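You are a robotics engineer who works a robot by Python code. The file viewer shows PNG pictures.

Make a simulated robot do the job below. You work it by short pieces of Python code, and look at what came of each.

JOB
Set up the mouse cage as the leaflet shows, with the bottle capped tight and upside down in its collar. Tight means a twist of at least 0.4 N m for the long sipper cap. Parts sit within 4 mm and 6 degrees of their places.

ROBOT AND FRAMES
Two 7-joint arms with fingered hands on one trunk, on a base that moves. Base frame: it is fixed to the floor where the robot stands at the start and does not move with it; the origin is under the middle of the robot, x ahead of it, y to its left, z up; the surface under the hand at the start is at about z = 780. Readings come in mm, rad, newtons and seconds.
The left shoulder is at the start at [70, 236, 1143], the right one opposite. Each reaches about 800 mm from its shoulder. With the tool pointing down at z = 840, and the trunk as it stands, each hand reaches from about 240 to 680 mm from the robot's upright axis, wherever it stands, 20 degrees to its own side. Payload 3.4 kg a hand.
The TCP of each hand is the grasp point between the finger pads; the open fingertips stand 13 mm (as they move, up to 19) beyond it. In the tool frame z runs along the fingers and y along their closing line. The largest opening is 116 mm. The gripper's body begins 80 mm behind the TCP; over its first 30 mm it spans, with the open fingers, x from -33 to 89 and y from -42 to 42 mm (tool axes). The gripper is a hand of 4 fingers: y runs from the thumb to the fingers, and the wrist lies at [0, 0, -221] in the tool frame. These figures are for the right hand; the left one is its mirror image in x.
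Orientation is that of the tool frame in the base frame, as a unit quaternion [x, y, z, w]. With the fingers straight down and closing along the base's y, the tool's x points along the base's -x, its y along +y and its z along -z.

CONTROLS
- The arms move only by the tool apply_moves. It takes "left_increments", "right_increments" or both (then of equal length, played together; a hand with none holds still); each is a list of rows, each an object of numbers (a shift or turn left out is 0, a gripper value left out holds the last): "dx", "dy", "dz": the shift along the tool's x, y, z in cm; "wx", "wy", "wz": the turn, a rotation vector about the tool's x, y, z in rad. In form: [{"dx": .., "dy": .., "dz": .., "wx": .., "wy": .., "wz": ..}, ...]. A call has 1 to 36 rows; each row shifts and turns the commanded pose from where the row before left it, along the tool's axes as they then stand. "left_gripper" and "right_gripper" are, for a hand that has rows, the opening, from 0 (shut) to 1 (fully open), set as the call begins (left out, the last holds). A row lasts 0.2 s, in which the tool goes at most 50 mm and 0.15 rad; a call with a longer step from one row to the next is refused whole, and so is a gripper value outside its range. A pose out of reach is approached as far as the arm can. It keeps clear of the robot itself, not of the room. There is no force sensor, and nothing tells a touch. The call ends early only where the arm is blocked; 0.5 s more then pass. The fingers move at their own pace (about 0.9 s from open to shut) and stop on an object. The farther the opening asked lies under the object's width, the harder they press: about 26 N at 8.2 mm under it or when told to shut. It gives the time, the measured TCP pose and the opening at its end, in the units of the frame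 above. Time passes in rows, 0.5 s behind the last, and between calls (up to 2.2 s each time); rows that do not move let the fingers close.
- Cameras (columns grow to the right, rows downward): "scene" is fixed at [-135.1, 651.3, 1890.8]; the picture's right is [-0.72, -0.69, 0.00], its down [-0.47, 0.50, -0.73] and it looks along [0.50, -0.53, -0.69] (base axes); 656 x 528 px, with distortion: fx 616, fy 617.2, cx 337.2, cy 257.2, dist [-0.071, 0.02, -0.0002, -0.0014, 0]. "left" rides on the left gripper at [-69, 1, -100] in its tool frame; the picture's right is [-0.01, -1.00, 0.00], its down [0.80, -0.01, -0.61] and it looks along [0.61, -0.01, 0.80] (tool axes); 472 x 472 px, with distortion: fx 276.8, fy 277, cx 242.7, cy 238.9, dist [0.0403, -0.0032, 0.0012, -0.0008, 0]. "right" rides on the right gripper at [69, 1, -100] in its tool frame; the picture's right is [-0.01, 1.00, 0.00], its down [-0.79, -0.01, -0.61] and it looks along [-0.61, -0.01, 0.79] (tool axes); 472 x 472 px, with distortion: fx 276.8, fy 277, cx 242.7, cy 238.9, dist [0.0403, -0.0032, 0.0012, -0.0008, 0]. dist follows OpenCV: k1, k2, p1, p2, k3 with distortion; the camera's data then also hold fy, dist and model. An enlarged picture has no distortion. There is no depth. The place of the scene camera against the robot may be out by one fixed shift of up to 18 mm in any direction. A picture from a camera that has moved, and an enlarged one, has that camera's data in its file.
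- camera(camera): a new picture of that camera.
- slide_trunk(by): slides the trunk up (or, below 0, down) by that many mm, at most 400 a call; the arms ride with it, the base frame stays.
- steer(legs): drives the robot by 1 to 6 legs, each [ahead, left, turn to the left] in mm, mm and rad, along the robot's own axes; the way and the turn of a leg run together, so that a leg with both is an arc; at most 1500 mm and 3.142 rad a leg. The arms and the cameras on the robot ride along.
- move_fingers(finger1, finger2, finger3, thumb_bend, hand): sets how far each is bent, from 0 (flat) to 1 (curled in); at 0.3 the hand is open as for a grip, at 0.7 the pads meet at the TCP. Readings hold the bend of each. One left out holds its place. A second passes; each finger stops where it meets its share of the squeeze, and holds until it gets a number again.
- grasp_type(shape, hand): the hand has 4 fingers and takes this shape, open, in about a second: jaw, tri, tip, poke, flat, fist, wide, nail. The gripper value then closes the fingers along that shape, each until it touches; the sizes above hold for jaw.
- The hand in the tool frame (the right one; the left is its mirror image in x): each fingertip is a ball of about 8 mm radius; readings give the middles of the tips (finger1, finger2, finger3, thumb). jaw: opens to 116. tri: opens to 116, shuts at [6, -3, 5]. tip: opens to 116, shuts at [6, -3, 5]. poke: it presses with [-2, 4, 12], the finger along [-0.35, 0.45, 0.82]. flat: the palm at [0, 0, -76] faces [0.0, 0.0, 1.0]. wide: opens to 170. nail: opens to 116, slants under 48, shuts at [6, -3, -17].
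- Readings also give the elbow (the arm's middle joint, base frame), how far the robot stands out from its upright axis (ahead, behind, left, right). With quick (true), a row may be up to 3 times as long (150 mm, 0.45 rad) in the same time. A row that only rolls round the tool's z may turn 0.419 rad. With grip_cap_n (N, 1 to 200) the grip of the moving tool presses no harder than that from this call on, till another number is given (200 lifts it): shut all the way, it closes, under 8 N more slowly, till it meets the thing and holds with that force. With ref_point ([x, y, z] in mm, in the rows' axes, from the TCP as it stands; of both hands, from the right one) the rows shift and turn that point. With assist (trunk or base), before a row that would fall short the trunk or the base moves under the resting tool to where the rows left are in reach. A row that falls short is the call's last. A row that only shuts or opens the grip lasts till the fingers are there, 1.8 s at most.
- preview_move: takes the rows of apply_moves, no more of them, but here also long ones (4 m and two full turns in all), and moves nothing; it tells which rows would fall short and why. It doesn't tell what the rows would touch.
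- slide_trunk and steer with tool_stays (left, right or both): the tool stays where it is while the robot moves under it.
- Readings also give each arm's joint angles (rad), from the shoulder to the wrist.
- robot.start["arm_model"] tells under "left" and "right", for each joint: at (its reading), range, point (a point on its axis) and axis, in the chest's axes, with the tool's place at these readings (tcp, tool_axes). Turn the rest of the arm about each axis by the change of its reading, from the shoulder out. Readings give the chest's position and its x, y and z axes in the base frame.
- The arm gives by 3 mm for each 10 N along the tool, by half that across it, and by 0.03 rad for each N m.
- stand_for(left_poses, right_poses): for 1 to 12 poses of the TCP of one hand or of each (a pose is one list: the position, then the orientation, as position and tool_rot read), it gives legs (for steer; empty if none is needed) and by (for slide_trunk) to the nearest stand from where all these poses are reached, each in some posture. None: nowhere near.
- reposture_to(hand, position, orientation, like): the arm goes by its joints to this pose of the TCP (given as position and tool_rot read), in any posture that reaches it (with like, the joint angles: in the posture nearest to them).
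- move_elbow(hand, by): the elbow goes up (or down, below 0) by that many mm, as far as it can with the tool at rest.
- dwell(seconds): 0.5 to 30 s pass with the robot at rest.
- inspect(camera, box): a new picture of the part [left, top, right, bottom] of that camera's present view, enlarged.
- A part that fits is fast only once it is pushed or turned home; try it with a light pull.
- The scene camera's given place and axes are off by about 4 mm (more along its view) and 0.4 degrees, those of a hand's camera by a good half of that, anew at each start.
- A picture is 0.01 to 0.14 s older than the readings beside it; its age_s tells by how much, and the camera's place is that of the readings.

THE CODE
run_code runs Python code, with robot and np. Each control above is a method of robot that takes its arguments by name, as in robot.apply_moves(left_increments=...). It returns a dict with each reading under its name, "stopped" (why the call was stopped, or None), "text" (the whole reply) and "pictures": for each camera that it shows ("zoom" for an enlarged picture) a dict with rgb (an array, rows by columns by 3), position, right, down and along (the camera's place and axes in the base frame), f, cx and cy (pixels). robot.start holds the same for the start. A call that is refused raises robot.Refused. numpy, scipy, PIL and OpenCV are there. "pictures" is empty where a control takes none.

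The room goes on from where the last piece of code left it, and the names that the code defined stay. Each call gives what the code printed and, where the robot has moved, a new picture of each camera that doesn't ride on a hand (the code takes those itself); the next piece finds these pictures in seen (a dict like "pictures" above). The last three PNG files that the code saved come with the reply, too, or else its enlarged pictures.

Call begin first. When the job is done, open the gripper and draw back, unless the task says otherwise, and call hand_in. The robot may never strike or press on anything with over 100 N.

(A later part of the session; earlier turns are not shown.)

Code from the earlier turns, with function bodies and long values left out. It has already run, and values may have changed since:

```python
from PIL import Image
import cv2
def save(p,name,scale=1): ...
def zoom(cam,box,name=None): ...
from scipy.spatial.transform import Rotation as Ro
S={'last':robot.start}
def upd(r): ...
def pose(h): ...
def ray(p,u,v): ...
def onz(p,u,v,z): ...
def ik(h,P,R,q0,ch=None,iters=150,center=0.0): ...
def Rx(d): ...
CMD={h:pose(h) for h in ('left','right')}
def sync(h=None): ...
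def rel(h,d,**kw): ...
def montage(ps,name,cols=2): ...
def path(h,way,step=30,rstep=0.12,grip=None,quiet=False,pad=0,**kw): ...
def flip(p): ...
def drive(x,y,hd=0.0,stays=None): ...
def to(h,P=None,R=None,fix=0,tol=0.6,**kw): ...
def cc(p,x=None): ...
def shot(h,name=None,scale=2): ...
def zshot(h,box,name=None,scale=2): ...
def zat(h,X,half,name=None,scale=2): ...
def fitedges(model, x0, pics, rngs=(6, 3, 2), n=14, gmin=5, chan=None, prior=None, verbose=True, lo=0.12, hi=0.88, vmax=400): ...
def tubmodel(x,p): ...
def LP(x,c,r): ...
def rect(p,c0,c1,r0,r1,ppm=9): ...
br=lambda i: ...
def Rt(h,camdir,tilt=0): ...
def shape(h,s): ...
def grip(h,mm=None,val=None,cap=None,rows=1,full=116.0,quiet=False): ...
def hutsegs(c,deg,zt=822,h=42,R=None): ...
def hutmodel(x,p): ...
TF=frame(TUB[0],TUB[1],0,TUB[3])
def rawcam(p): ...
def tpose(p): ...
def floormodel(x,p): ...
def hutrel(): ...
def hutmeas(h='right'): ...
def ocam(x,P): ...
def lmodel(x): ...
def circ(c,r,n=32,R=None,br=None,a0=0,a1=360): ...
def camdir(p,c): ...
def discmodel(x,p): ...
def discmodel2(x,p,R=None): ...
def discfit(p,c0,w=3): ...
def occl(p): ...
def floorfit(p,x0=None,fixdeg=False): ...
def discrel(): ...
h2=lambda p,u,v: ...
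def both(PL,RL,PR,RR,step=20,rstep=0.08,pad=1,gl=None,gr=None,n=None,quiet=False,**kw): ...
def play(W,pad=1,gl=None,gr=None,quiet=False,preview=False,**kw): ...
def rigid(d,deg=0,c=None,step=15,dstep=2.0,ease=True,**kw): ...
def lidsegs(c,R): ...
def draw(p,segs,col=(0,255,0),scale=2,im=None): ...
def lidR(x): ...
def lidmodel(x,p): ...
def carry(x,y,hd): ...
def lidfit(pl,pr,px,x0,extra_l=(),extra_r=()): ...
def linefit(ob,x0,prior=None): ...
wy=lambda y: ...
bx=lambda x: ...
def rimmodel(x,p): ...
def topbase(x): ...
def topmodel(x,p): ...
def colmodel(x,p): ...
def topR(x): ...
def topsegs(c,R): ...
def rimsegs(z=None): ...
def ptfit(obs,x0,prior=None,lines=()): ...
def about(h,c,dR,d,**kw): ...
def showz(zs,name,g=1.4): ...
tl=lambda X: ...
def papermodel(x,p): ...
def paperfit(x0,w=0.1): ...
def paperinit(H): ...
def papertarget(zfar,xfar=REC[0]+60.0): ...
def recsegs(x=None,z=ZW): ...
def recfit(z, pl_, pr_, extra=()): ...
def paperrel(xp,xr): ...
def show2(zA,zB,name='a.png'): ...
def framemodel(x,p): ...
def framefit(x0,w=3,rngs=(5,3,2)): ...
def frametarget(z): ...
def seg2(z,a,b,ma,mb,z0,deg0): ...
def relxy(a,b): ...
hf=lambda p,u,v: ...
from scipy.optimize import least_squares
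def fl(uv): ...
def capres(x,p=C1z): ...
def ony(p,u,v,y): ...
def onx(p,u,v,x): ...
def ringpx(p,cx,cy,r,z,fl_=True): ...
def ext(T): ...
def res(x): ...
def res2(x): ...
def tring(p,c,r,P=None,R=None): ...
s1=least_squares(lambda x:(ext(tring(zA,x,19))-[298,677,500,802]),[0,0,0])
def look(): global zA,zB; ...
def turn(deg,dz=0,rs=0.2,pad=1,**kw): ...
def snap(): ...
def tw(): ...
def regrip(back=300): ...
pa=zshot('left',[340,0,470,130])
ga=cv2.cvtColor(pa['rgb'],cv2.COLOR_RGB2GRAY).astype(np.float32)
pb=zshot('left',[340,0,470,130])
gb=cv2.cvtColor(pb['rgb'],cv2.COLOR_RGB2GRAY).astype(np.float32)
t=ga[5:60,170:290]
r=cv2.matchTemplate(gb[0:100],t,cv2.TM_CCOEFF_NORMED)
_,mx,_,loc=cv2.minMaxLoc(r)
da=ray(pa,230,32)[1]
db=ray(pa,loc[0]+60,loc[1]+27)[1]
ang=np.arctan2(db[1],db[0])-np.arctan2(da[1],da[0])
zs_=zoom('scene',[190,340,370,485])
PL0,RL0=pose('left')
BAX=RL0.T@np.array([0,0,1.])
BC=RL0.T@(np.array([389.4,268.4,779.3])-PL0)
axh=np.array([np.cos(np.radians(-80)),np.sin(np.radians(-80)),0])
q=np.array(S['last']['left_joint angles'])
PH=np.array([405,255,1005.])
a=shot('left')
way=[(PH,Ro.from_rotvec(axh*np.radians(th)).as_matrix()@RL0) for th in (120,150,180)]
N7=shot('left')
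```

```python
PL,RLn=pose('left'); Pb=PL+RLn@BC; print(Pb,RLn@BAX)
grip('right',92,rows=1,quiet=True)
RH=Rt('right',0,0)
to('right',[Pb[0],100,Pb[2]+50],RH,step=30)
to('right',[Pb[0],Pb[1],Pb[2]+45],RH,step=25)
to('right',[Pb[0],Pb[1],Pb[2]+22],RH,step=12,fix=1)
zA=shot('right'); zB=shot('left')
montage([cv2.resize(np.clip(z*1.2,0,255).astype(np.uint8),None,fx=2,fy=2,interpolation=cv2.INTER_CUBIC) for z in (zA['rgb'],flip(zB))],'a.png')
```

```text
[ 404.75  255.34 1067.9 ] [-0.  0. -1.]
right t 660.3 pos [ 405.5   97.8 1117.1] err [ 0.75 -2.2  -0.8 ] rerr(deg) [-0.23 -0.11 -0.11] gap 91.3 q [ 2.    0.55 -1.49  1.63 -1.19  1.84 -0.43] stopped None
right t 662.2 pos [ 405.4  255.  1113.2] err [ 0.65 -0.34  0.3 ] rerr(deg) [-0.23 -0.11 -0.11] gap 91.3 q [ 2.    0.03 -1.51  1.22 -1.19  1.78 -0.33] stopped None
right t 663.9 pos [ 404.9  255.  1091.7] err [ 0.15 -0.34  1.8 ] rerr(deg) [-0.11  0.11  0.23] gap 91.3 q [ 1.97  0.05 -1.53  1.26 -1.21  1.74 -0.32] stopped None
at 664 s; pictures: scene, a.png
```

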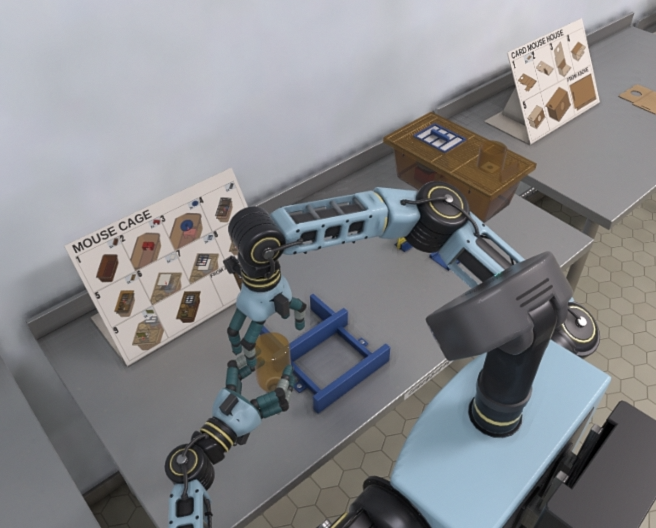

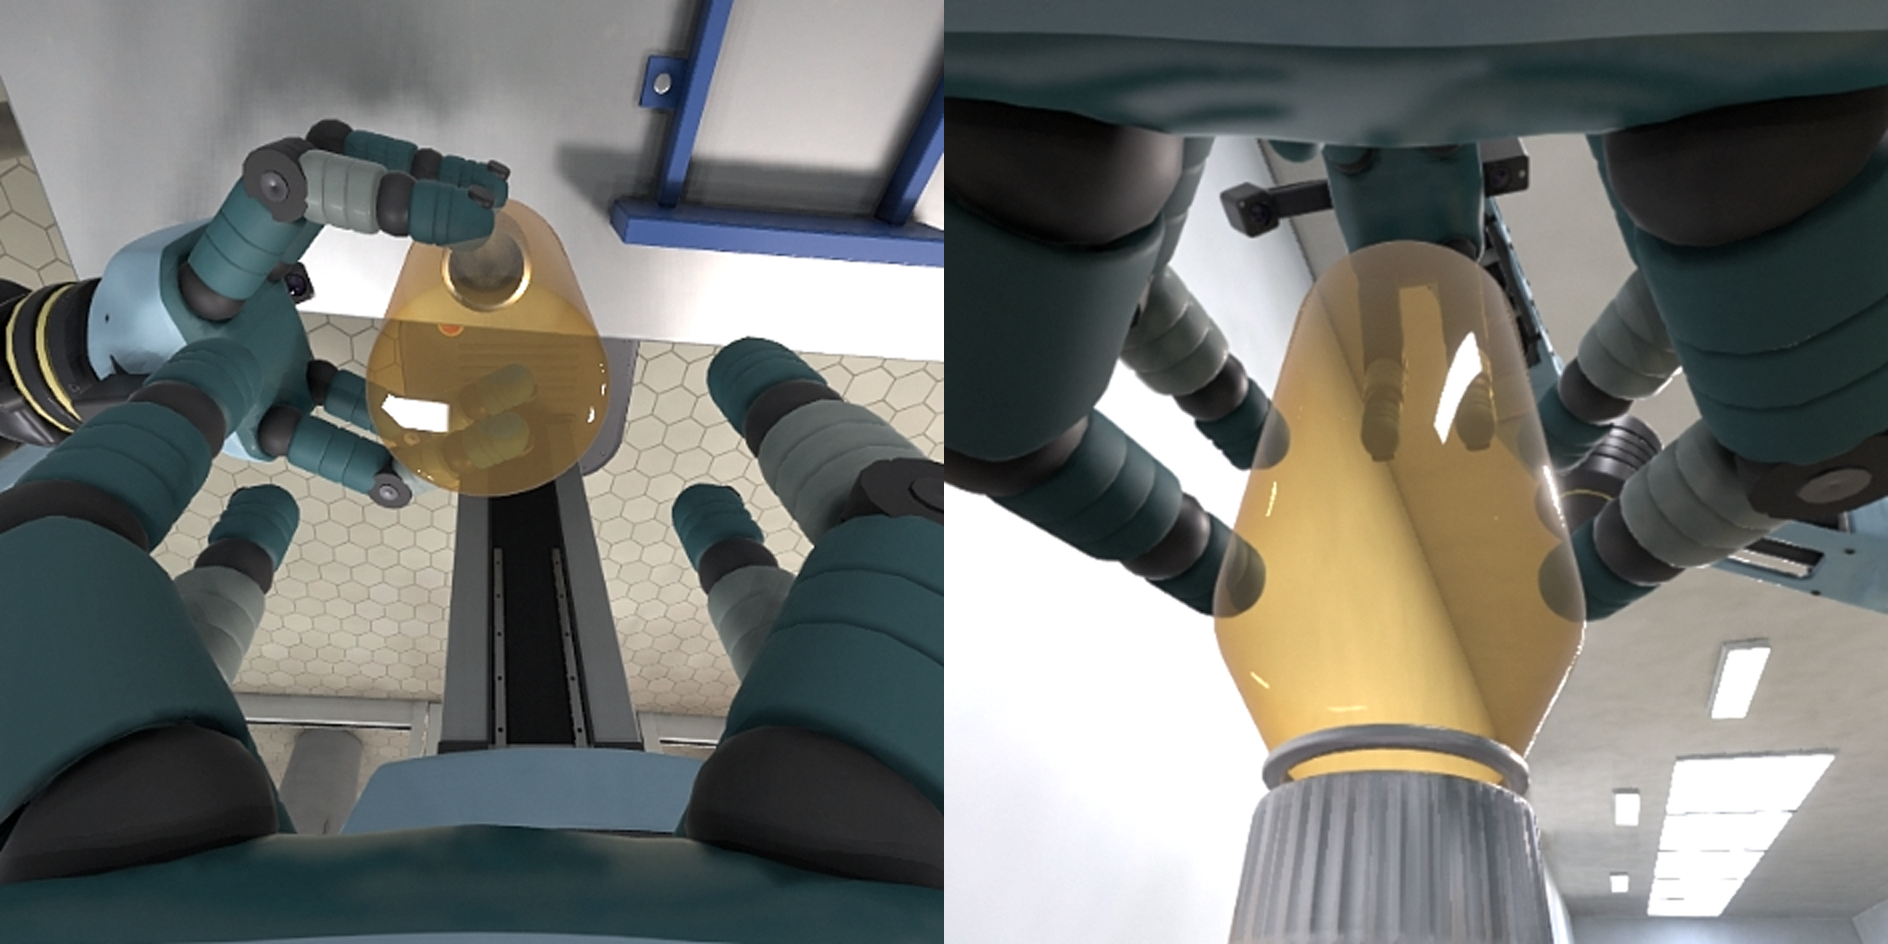

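```python
def rb_(x):
    cx,cy,cz=x
    e=ext(tring(zA,[cx,cy,cz+4],30.9)); e2=ext(tring(zA,[cx,cy,cz+2],29.8)); r=ext(tring(zA,[cx,cy,cz+117],19))
    return [e[0]-366,e[1]-608,e2[3]-496,r[0]-440,r[1]-531,r[3]-311]
s=least_squares(rb_,[0,0,24]); print(s.x,s.fun)
P,R=pose('right'); d=R@(np.array([s.x[0]-s1.x[0],s.x[1]-s1.x[1],0])); print(d)
sync('right'); rel('right',[d[0],d[1],-(s.x[2]+11)],step=8,pad=1)
zA=shot('right'); zB=shot('left')
montage([cv2.resize(np.clip(z*1.2,0,255).astype(np.uint8),None,fx=2,fy=2,interpolation=cv2.INTER_CUBIC) for z in (zA['rgb'],flip(zB))],'a.png')
```

```text
[ 0.84  0.4  24.29] [-1.05 -0.27 -0.59  1.09  1.11  0.9 ]
[ 2.48  0.07 -0.01]
right t 665.3 pos [ 409.1  256.2 1055. ] err [ 1.72  1.13 -1.41] rerr(deg) [-0.11 -0.23  0.23] gap 91.3 q [ 1.91  0.07 -1.57  1.32 -1.25  1.68 -0.3 ] stopped None
at 665 s; pictures: scene, a.png
```

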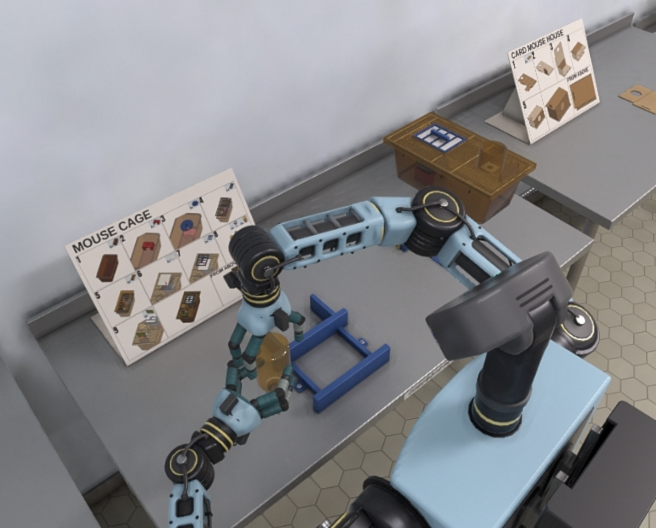

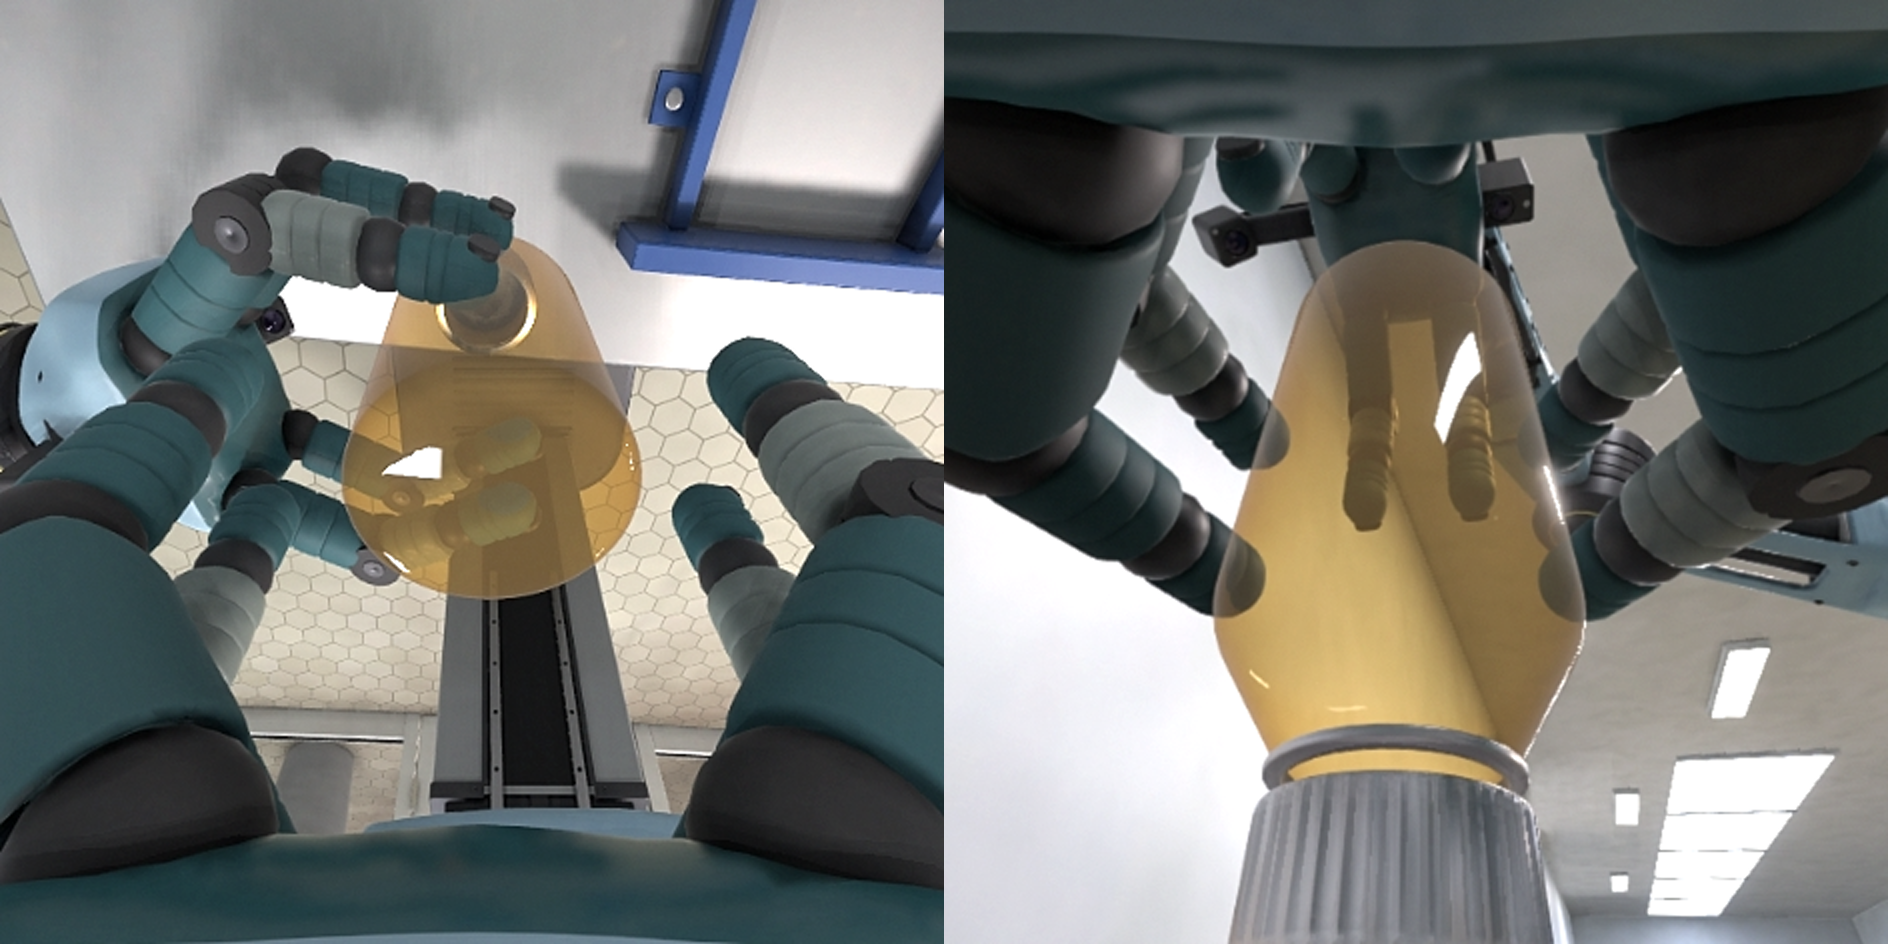

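```python
def fitb(z,v):
    def f(x):
        cx,cy,cz=x
        e=ext(tring(z,[cx,cy,cz+4],30.9)); e2=ext(tring(z,[cx,cy,cz+2],29.8)); r=ext(tring(z,[cx,cy,cz+117],19))
        return np.array([e[0],e[1],e2[3],r[0],r[1],r[3]])-v
    s=least_squares(f,[0,0,0]); print(s.x,s.fun); return s.x
x=fitb(zA,[342,642,598,436,537,356])
P,R=pose('right'); d=R@(np.array([x[0]+1.0,x[1]-s1.x[1],0])); print(d)
if np.linalg.norm(d)>0.8: rel('right',[d[0],d[1],0],step=2,pad=1)
grip('right',62,cap=8,rows=2)
grip('right',0,cap=8,rows=6)
grip('right',0,cap=20,rows=3)
print(pose('left')[0])
zA=shot('right'); zB=shot('left')
montage([cv2.resize(np.clip(z*1.2,0,255).astype(np.uint8),None,fx=2,fy=2,interpolation=cv2.INTER_CUBIC) for z in (zA['rgb'],flip(zB))],'a.png')
```

```text
[ -3.82   2.3  -11.64] [-0.04 -2.34  1.49  1.54  2.8  -2.44]
[-2.81 -1.87  0.  ]
right t 666.1 pos [ 405.7  252.7 1056. ] err [ 1.13 -0.5  -0.41] rerr(deg) [-0.11 -0.23  0.23] gap 91.3 q [ 1.92  0.08 -1.57  1.35 -1.25  1.68 -0.29] stopped None
right gap 61.7 bend [0.49, 0.49, 0.49, 0.49] tips [[19.0, 38.9, 4.9], [-19.1, 39.1, 5.1], [-19.3, -39.0, 4.8], [19.1, -39.2, 4.8]] pos [405.8, 252.8, 1056.0] {} None
right gap 47.3 bend [0.54, 0.54, 0.53, 0.54] tips [[18.8, 31.2, 3.7], [-18.9, 30.7, 5.3], [-19.0, -32.0, 5.0], [18.5, -32.1, 5.2]] pos [405.8, 253.0, 1055.8] {} None
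right gap 46.2 bend [0.55, 0.54, 0.54, 0.54] tips [[18.8, 29.7, 4.7], [-18.7, 30.6, 4.8], [-19.2, -31.3, 4.1], [19.3, -31.4, 4.7]] pos [406.1, 254.2, 1055.0] {} None
[ 404.8  256.9 1005. ]
at 670 s; pictures: scene, a.png
```

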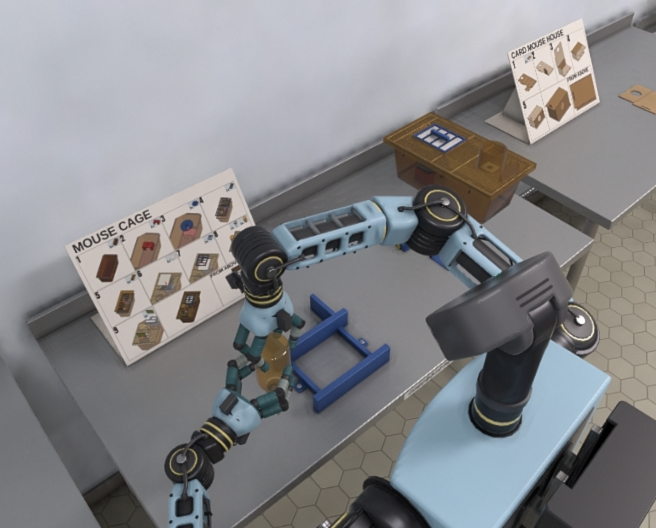

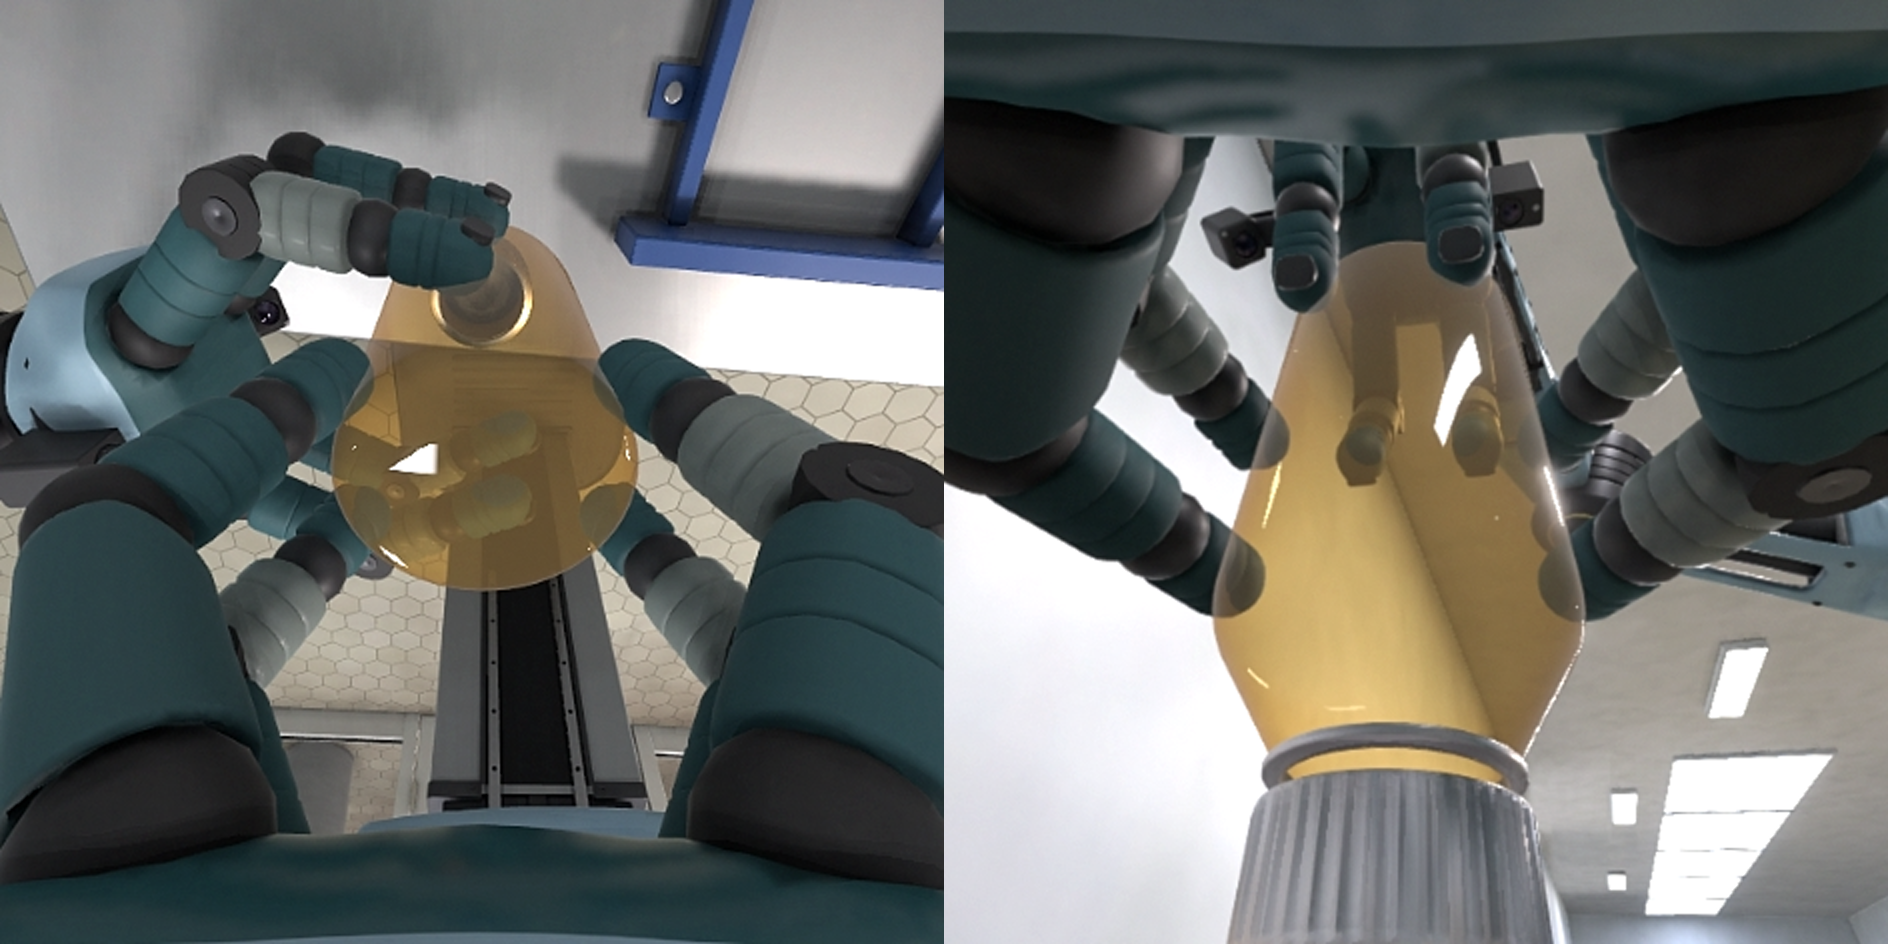

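```python
grip('left',70,rows=2)
grip('left',116,rows=3)
print(S['last']['right_fingertips'])
sync('left'); rel('left',-axh*130,step=20,pad=1)
zA=shot('right'); zB=shot('left')
montage([cv2.resize(np.clip(z*1.2,0,255).astype(np.uint8),None,fx=2,fy=2,interpolation=cv2.INTER_CUBIC) for z in (zA['rgb'],flip(zB))],'a.png')
```

```text
left gap 69.6 bend [0.46, 0.46, 0.46, 0.46] tips [[-19.4, 42.5, 6.0], [19.6, 43.1, 5.6], [19.2, -42.1, 5.9], [-17.6, -42.7, 4.4]] pos [404.6, 256.8, 1004.9] {} None
left gap 115.4 bend [0.29, 0.3, 0.29, 0.3] tips [[-19.3, 67.0, 5.2], [19.4, 65.6, 4.9], [18.4, -66.8, 4.7], [-18.2, -66.2, 5.3]] pos [404.6, 256.8, 1005.0] {} None
[[18.8, 29.7, 4.7], [-18.7, 30.6, 4.8], [-19.2, -31.3, 4.1], [19.2, -30.1, 4.2]]
left t 674.8 pos [ 383.9  383.7 1003.9] err [ 1.87 -1.13 -1.1 ] rerr(deg) [-0.06 -0.07 -0.05] gap 115.4 q [-0.06  1.15 -0.22  1.88 -0.26  1.05 -0.22] stopped None
at 675 s; pictures: scene, a.png
```

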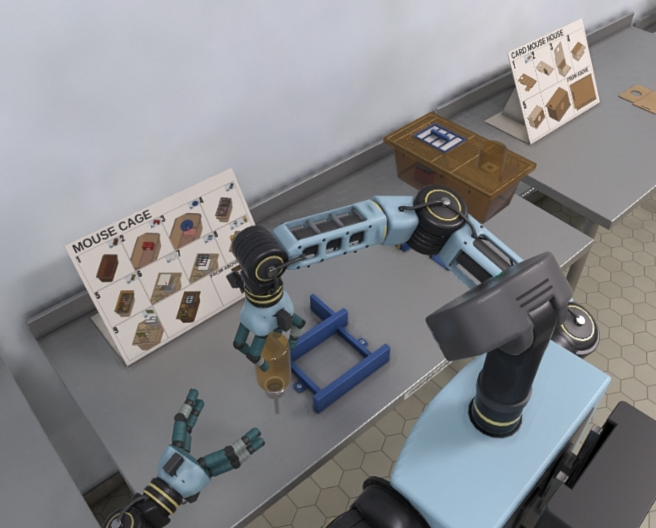

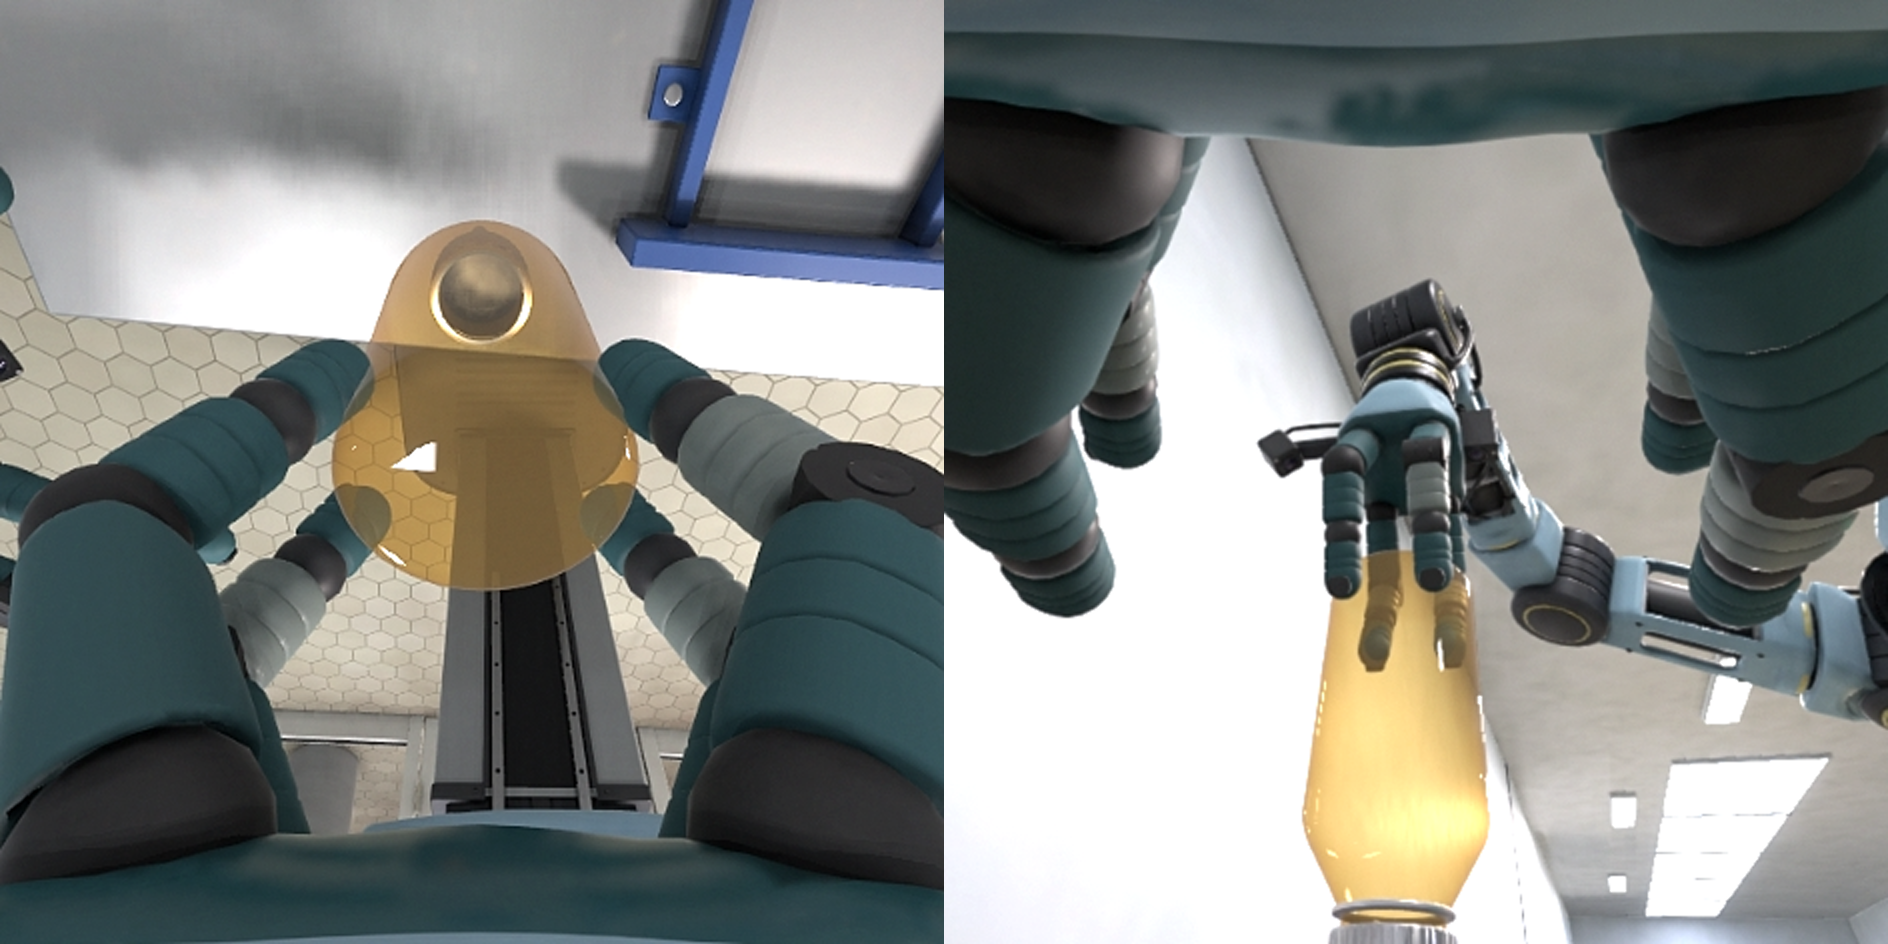

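```python
HB0=zA
r=upd(robot.slide_trunk(by=160)); sync(); print(r['stopped'],pose('right')[0],pose('left')[0],r['chest position'])
to('right',[400,-40,1215],Rt('right',-3,0),step=25)
shape('left','wide')
to('left',[420,330,1110],Rt('left',90,-35),step=25,rstep=0.1)
print(S['last']['stands out'])
zA=shot('right'); zB=shot('left')
montage([cv2.resize(np.clip(z*1.2,0,255).astype(np.uint8),None,fx=2,fy=2,interpolation=cv2.INTER_CUBIC) for z in (zA['rgb'],flip(zB))],'a.png')
```

```text
None [ 406.4  254.  1214.6] [ 381.8  384.2 1164.7] [-35.6, 202.9, 1302.7]
right t 680.6 pos [ 400.1  -40.3 1218.7] err [ 0.1 -0.3  3.7] rerr(deg) [-0.11  0.    0.14] gap 46.2 q [ 1.94  1.   -1.58  1.87 -1.29  1.8  -0.63] stopped None
left t 685.3 pos [ 419.6  330.1 1109.5] err [-0.4  0.1 -0.5] rerr(deg) [-0.08 -0.31  0.1 ] gap 167.5 q [ 0.96  0.94 -0.87  1.9  -1.43  1.4   0.81] stopped None
[564.0, 263.0, 521.0, 517.0]
at 685 s; pictures: scene, a.png
```

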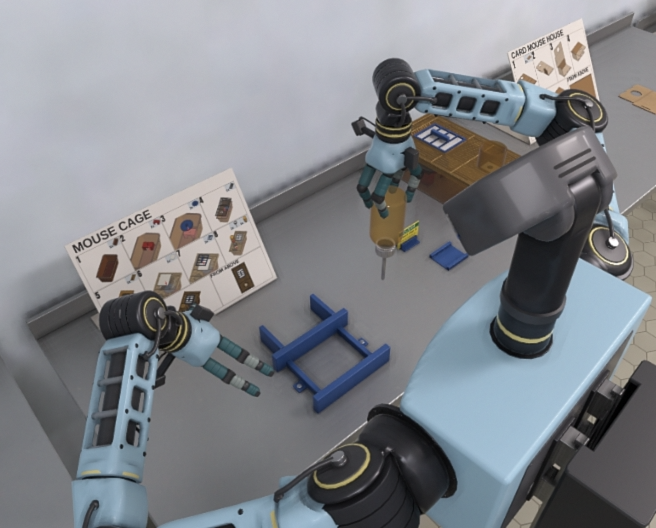

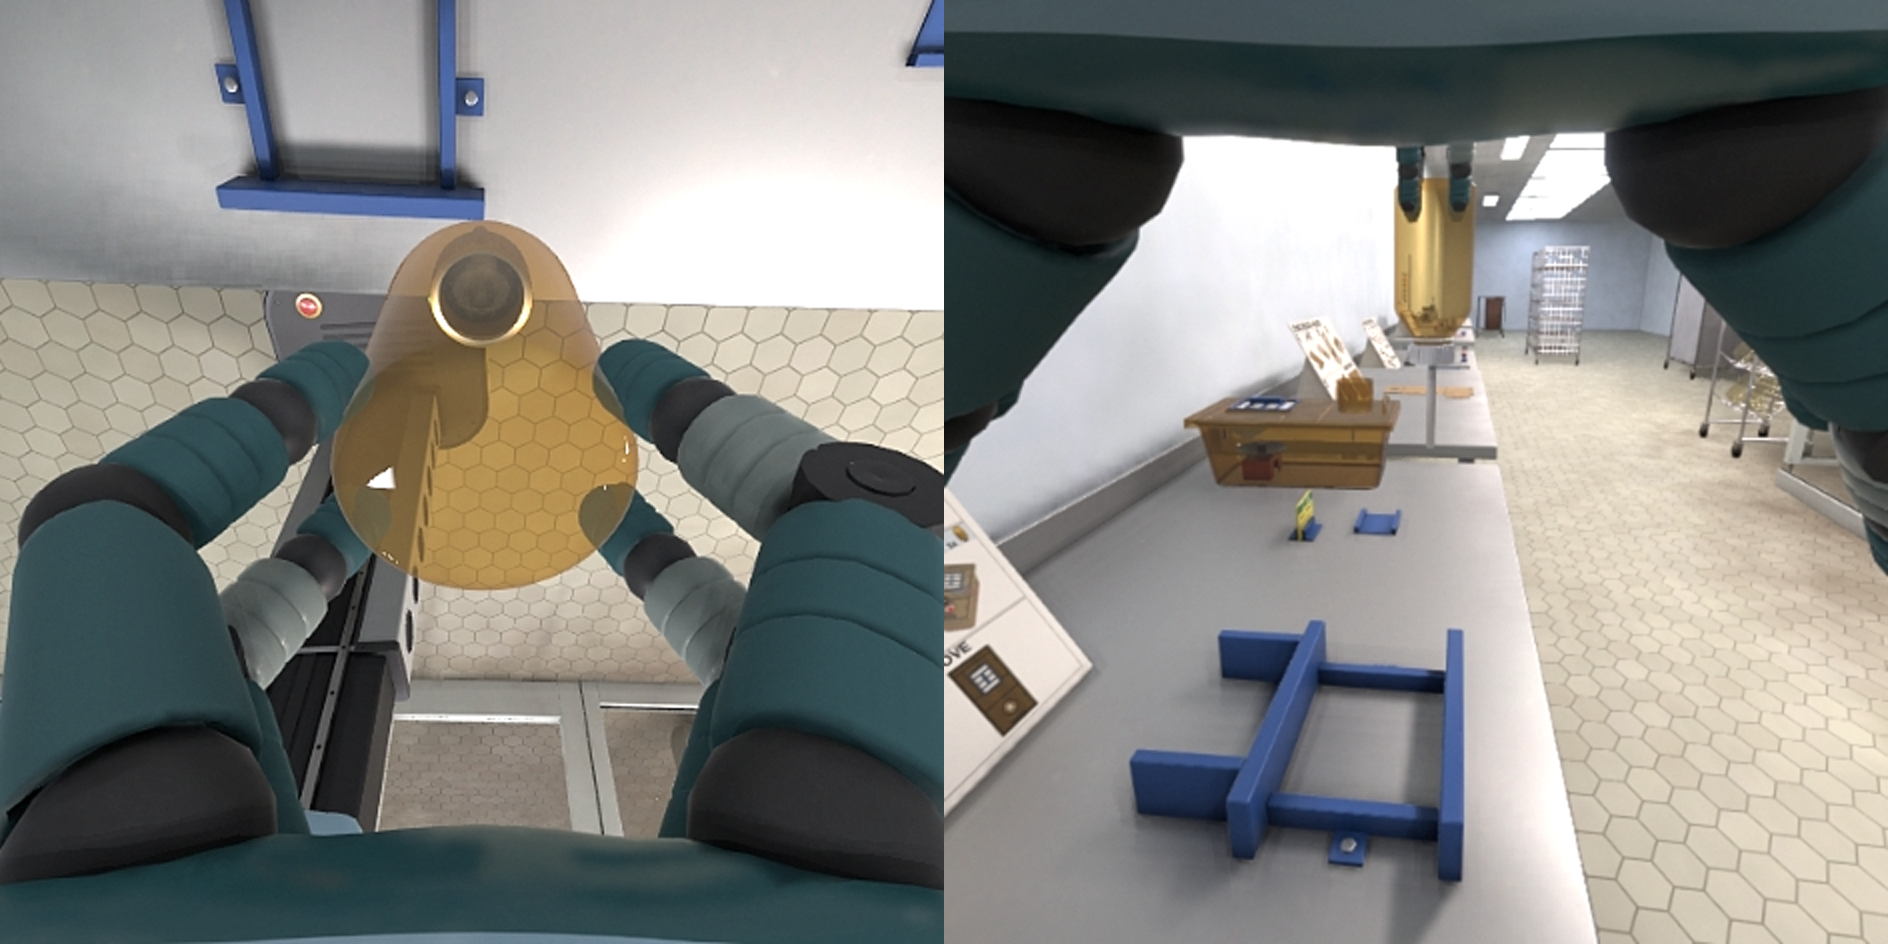

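```python
drive(80,-375,0)
COL=TF([-111,0,922.4]); print(COL)
to('left',[535,-480,1010],Rt('left',87,-35),step=30)
to('right',[COL[0],COL[1],1215],Rt('right',-3,0),step=15,fix=1)
zA=zshot('right',[160,40,320,200]); zB=shot('left')
montage([cv2.resize(np.clip(z*1.2,0,255).astype(np.uint8),None,fx=2,fy=2,interpolation=cv2.INTER_CUBIC) for z in (zA['rgb'],flip(zB))],'a.png')
```

```text
base [  72.9  -378.5    -0.01] stopped None {} out [564.0, 263.0, 521.0, 517.0]
left [ 531.4 -251.8 1108.8]
right [ 509.5 -619.8 1217.4]
[ 524.45 -641.92  922.4 ]
left t 693.0 pos [ 536.8 -478.9 1011.2] err [1.8 1.1 1.2] rerr(deg) [0.11 0.12 0.16] gap 167.4 q [ 1.    0.27 -1.19  1.5  -1.82  1.19  1.  ] stopped None
right t 695.7 pos [ 523.9 -642.5 1214.3] err [-0.55 -0.58 -0.7 ] rerr(deg) [0.   0.11 0.36] gap 46.2 q [ 1.92  1.02 -1.58  1.8  -1.32  1.81 -0.72] stopped None
at 696 s; pictures: scene, a.png
```

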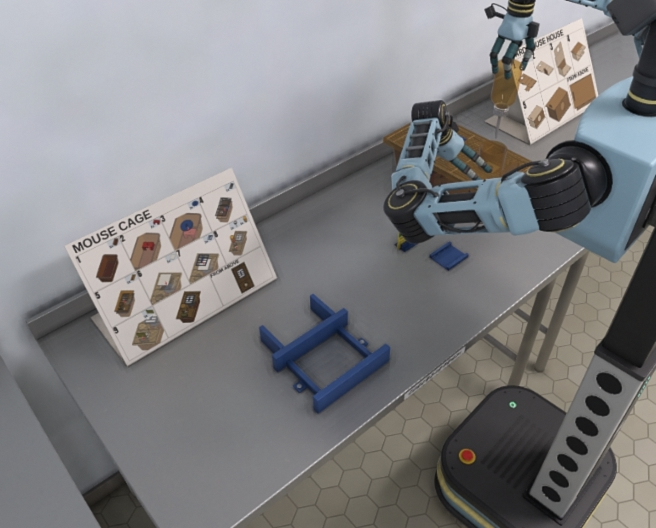

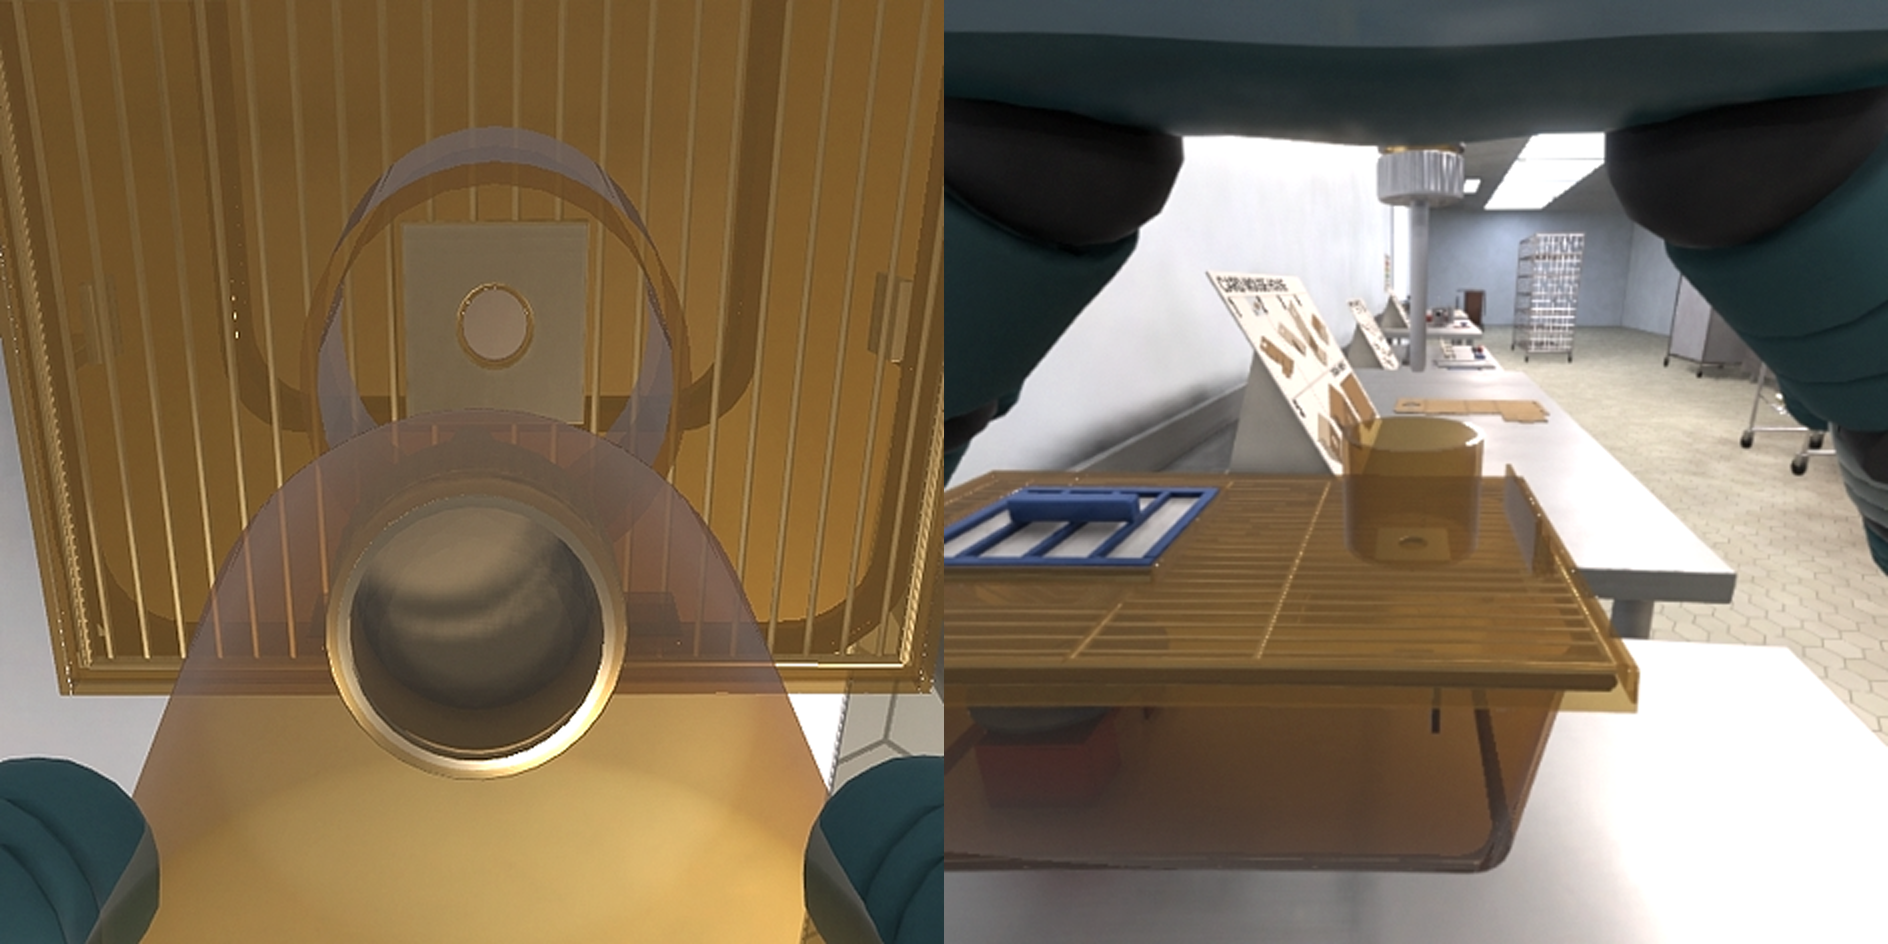

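```python
P,R=pose('right')
hole=onz(*h2(zA,495,325),922.4); tip=onz(*h2(zA,474,440),P[2]-199); ring=onz(*h2(zA,476,626),P[2]-105.5)
print('hole',hole,'tip',tip,'ring',ring,'tcp',P)
zC=zat('left',[COL[0],COL[1],1012],125)
Image.fromarray(cv2.resize(np.clip(flip(zC)*1.3,0,255).astype(np.uint8),None,fx=3,fy=3,interpolation=cv2.INTER_CUBIC)).save('a.png')
```

```text
hole [ 526.3  -644.14  922.4 ] tip [ 525.28 -640.41 1015.3 ] ring [ 525.55 -641.53 1108.8 ] tcp [ 523.9 -642.5 1214.3]
at 696 s; pictures: a.png
```

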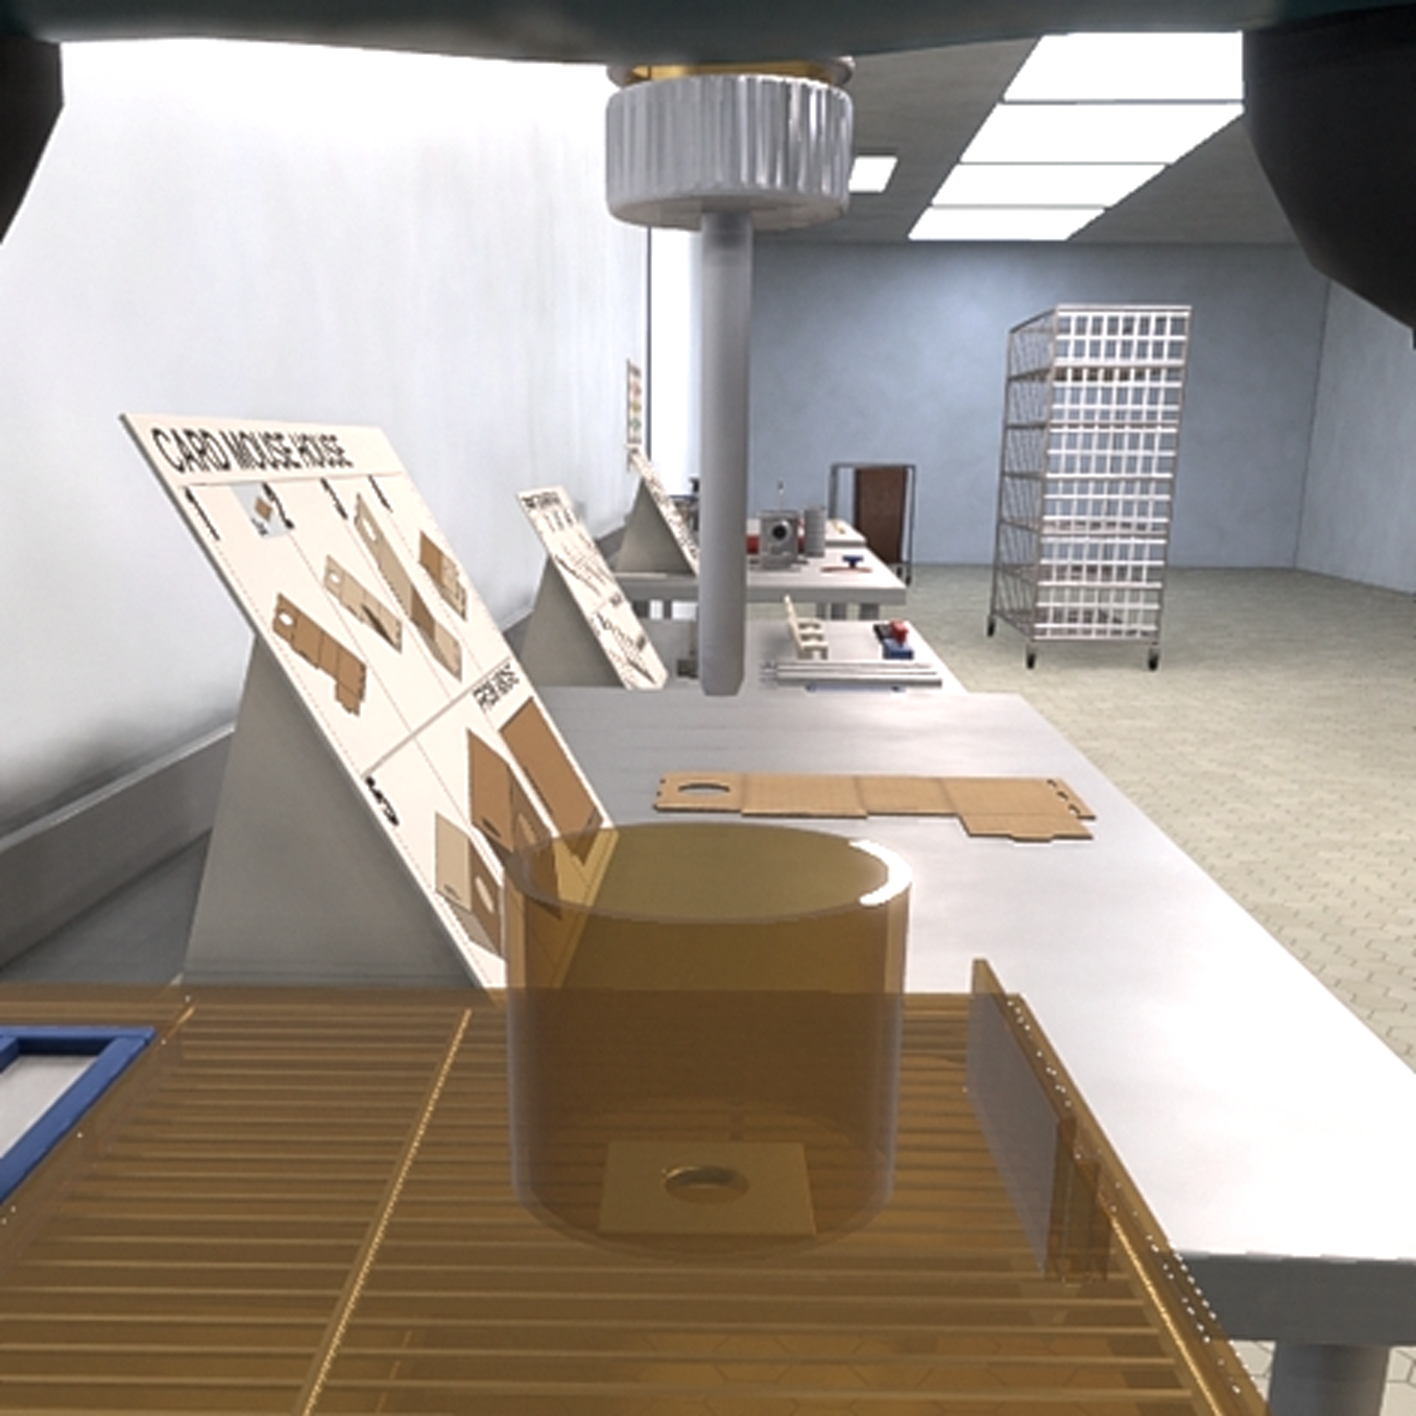

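```python
h3=lambda p,u,v:(p,471-((u+0.5)/3-0.5),471-((v+0.5)/3-0.5))
t1=ony(*h3(zC,721,694),-640.5); t0=ony(*h3(zC,726.5,212),-641); cc_=ony(*h3(zC,708,872),-644); hh=ony(*h3(zC,704,1176),-644)
print('tip',t1,'base',t0,'collar top',cc_,'hole',hh)
dx=(cc_[0]+hh[0])/2-t1[0]; dy=hole[1]-tip[1]; print(dx,dy)
# lean: tip is +2.1 in y over 199 -> turn about x
lean=(tip[1]-P[1])/199; print(np.degrees(lean))
sync('right')
about('right',tip,Rx(-np.degrees(lean)*0.8),[dx,dy,-30],step=10,pad=1)
rel('right',[0,0,-55],step=12,pad=1)
def look2(zc=955,half=60):
    global zA,zB
    zA=zshot('right',[175,65,305,195]); zB=zat('left',[COL[0],COL[1],zc],half); show2(zA,zB)
look2()
```

```text
tip [ 522.56 -640.5  1013.31] base [ 522.86 -641.   1089.2 ] collar top [ 524.17 -644.    980.68] hole [ 524.14 -644.    920.19]
1.5994983164857786 -3.7325130977876597
0.6028706914925258
right t 697.3 pos [ 525.8 -644.4 1184.6] err [0.3  0.16 0.29] rerr(deg) [-0.32  0.13 -0.11] gap 45.9 q [ 1.87  1.04 -1.61  1.83 -1.37  1.75 -0.72] stopped None
right t 699.1 pos [ 525.4 -643.9 1127.7] err [-0.1   0.66 -1.61] rerr(deg) [-0.32  0.13 -0.11] gap 45.9 q [ 1.77  1.07 -1.65  1.89 -1.46  1.64 -0.71] stopped None
at 699 s; pictures: scene, a.png
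```

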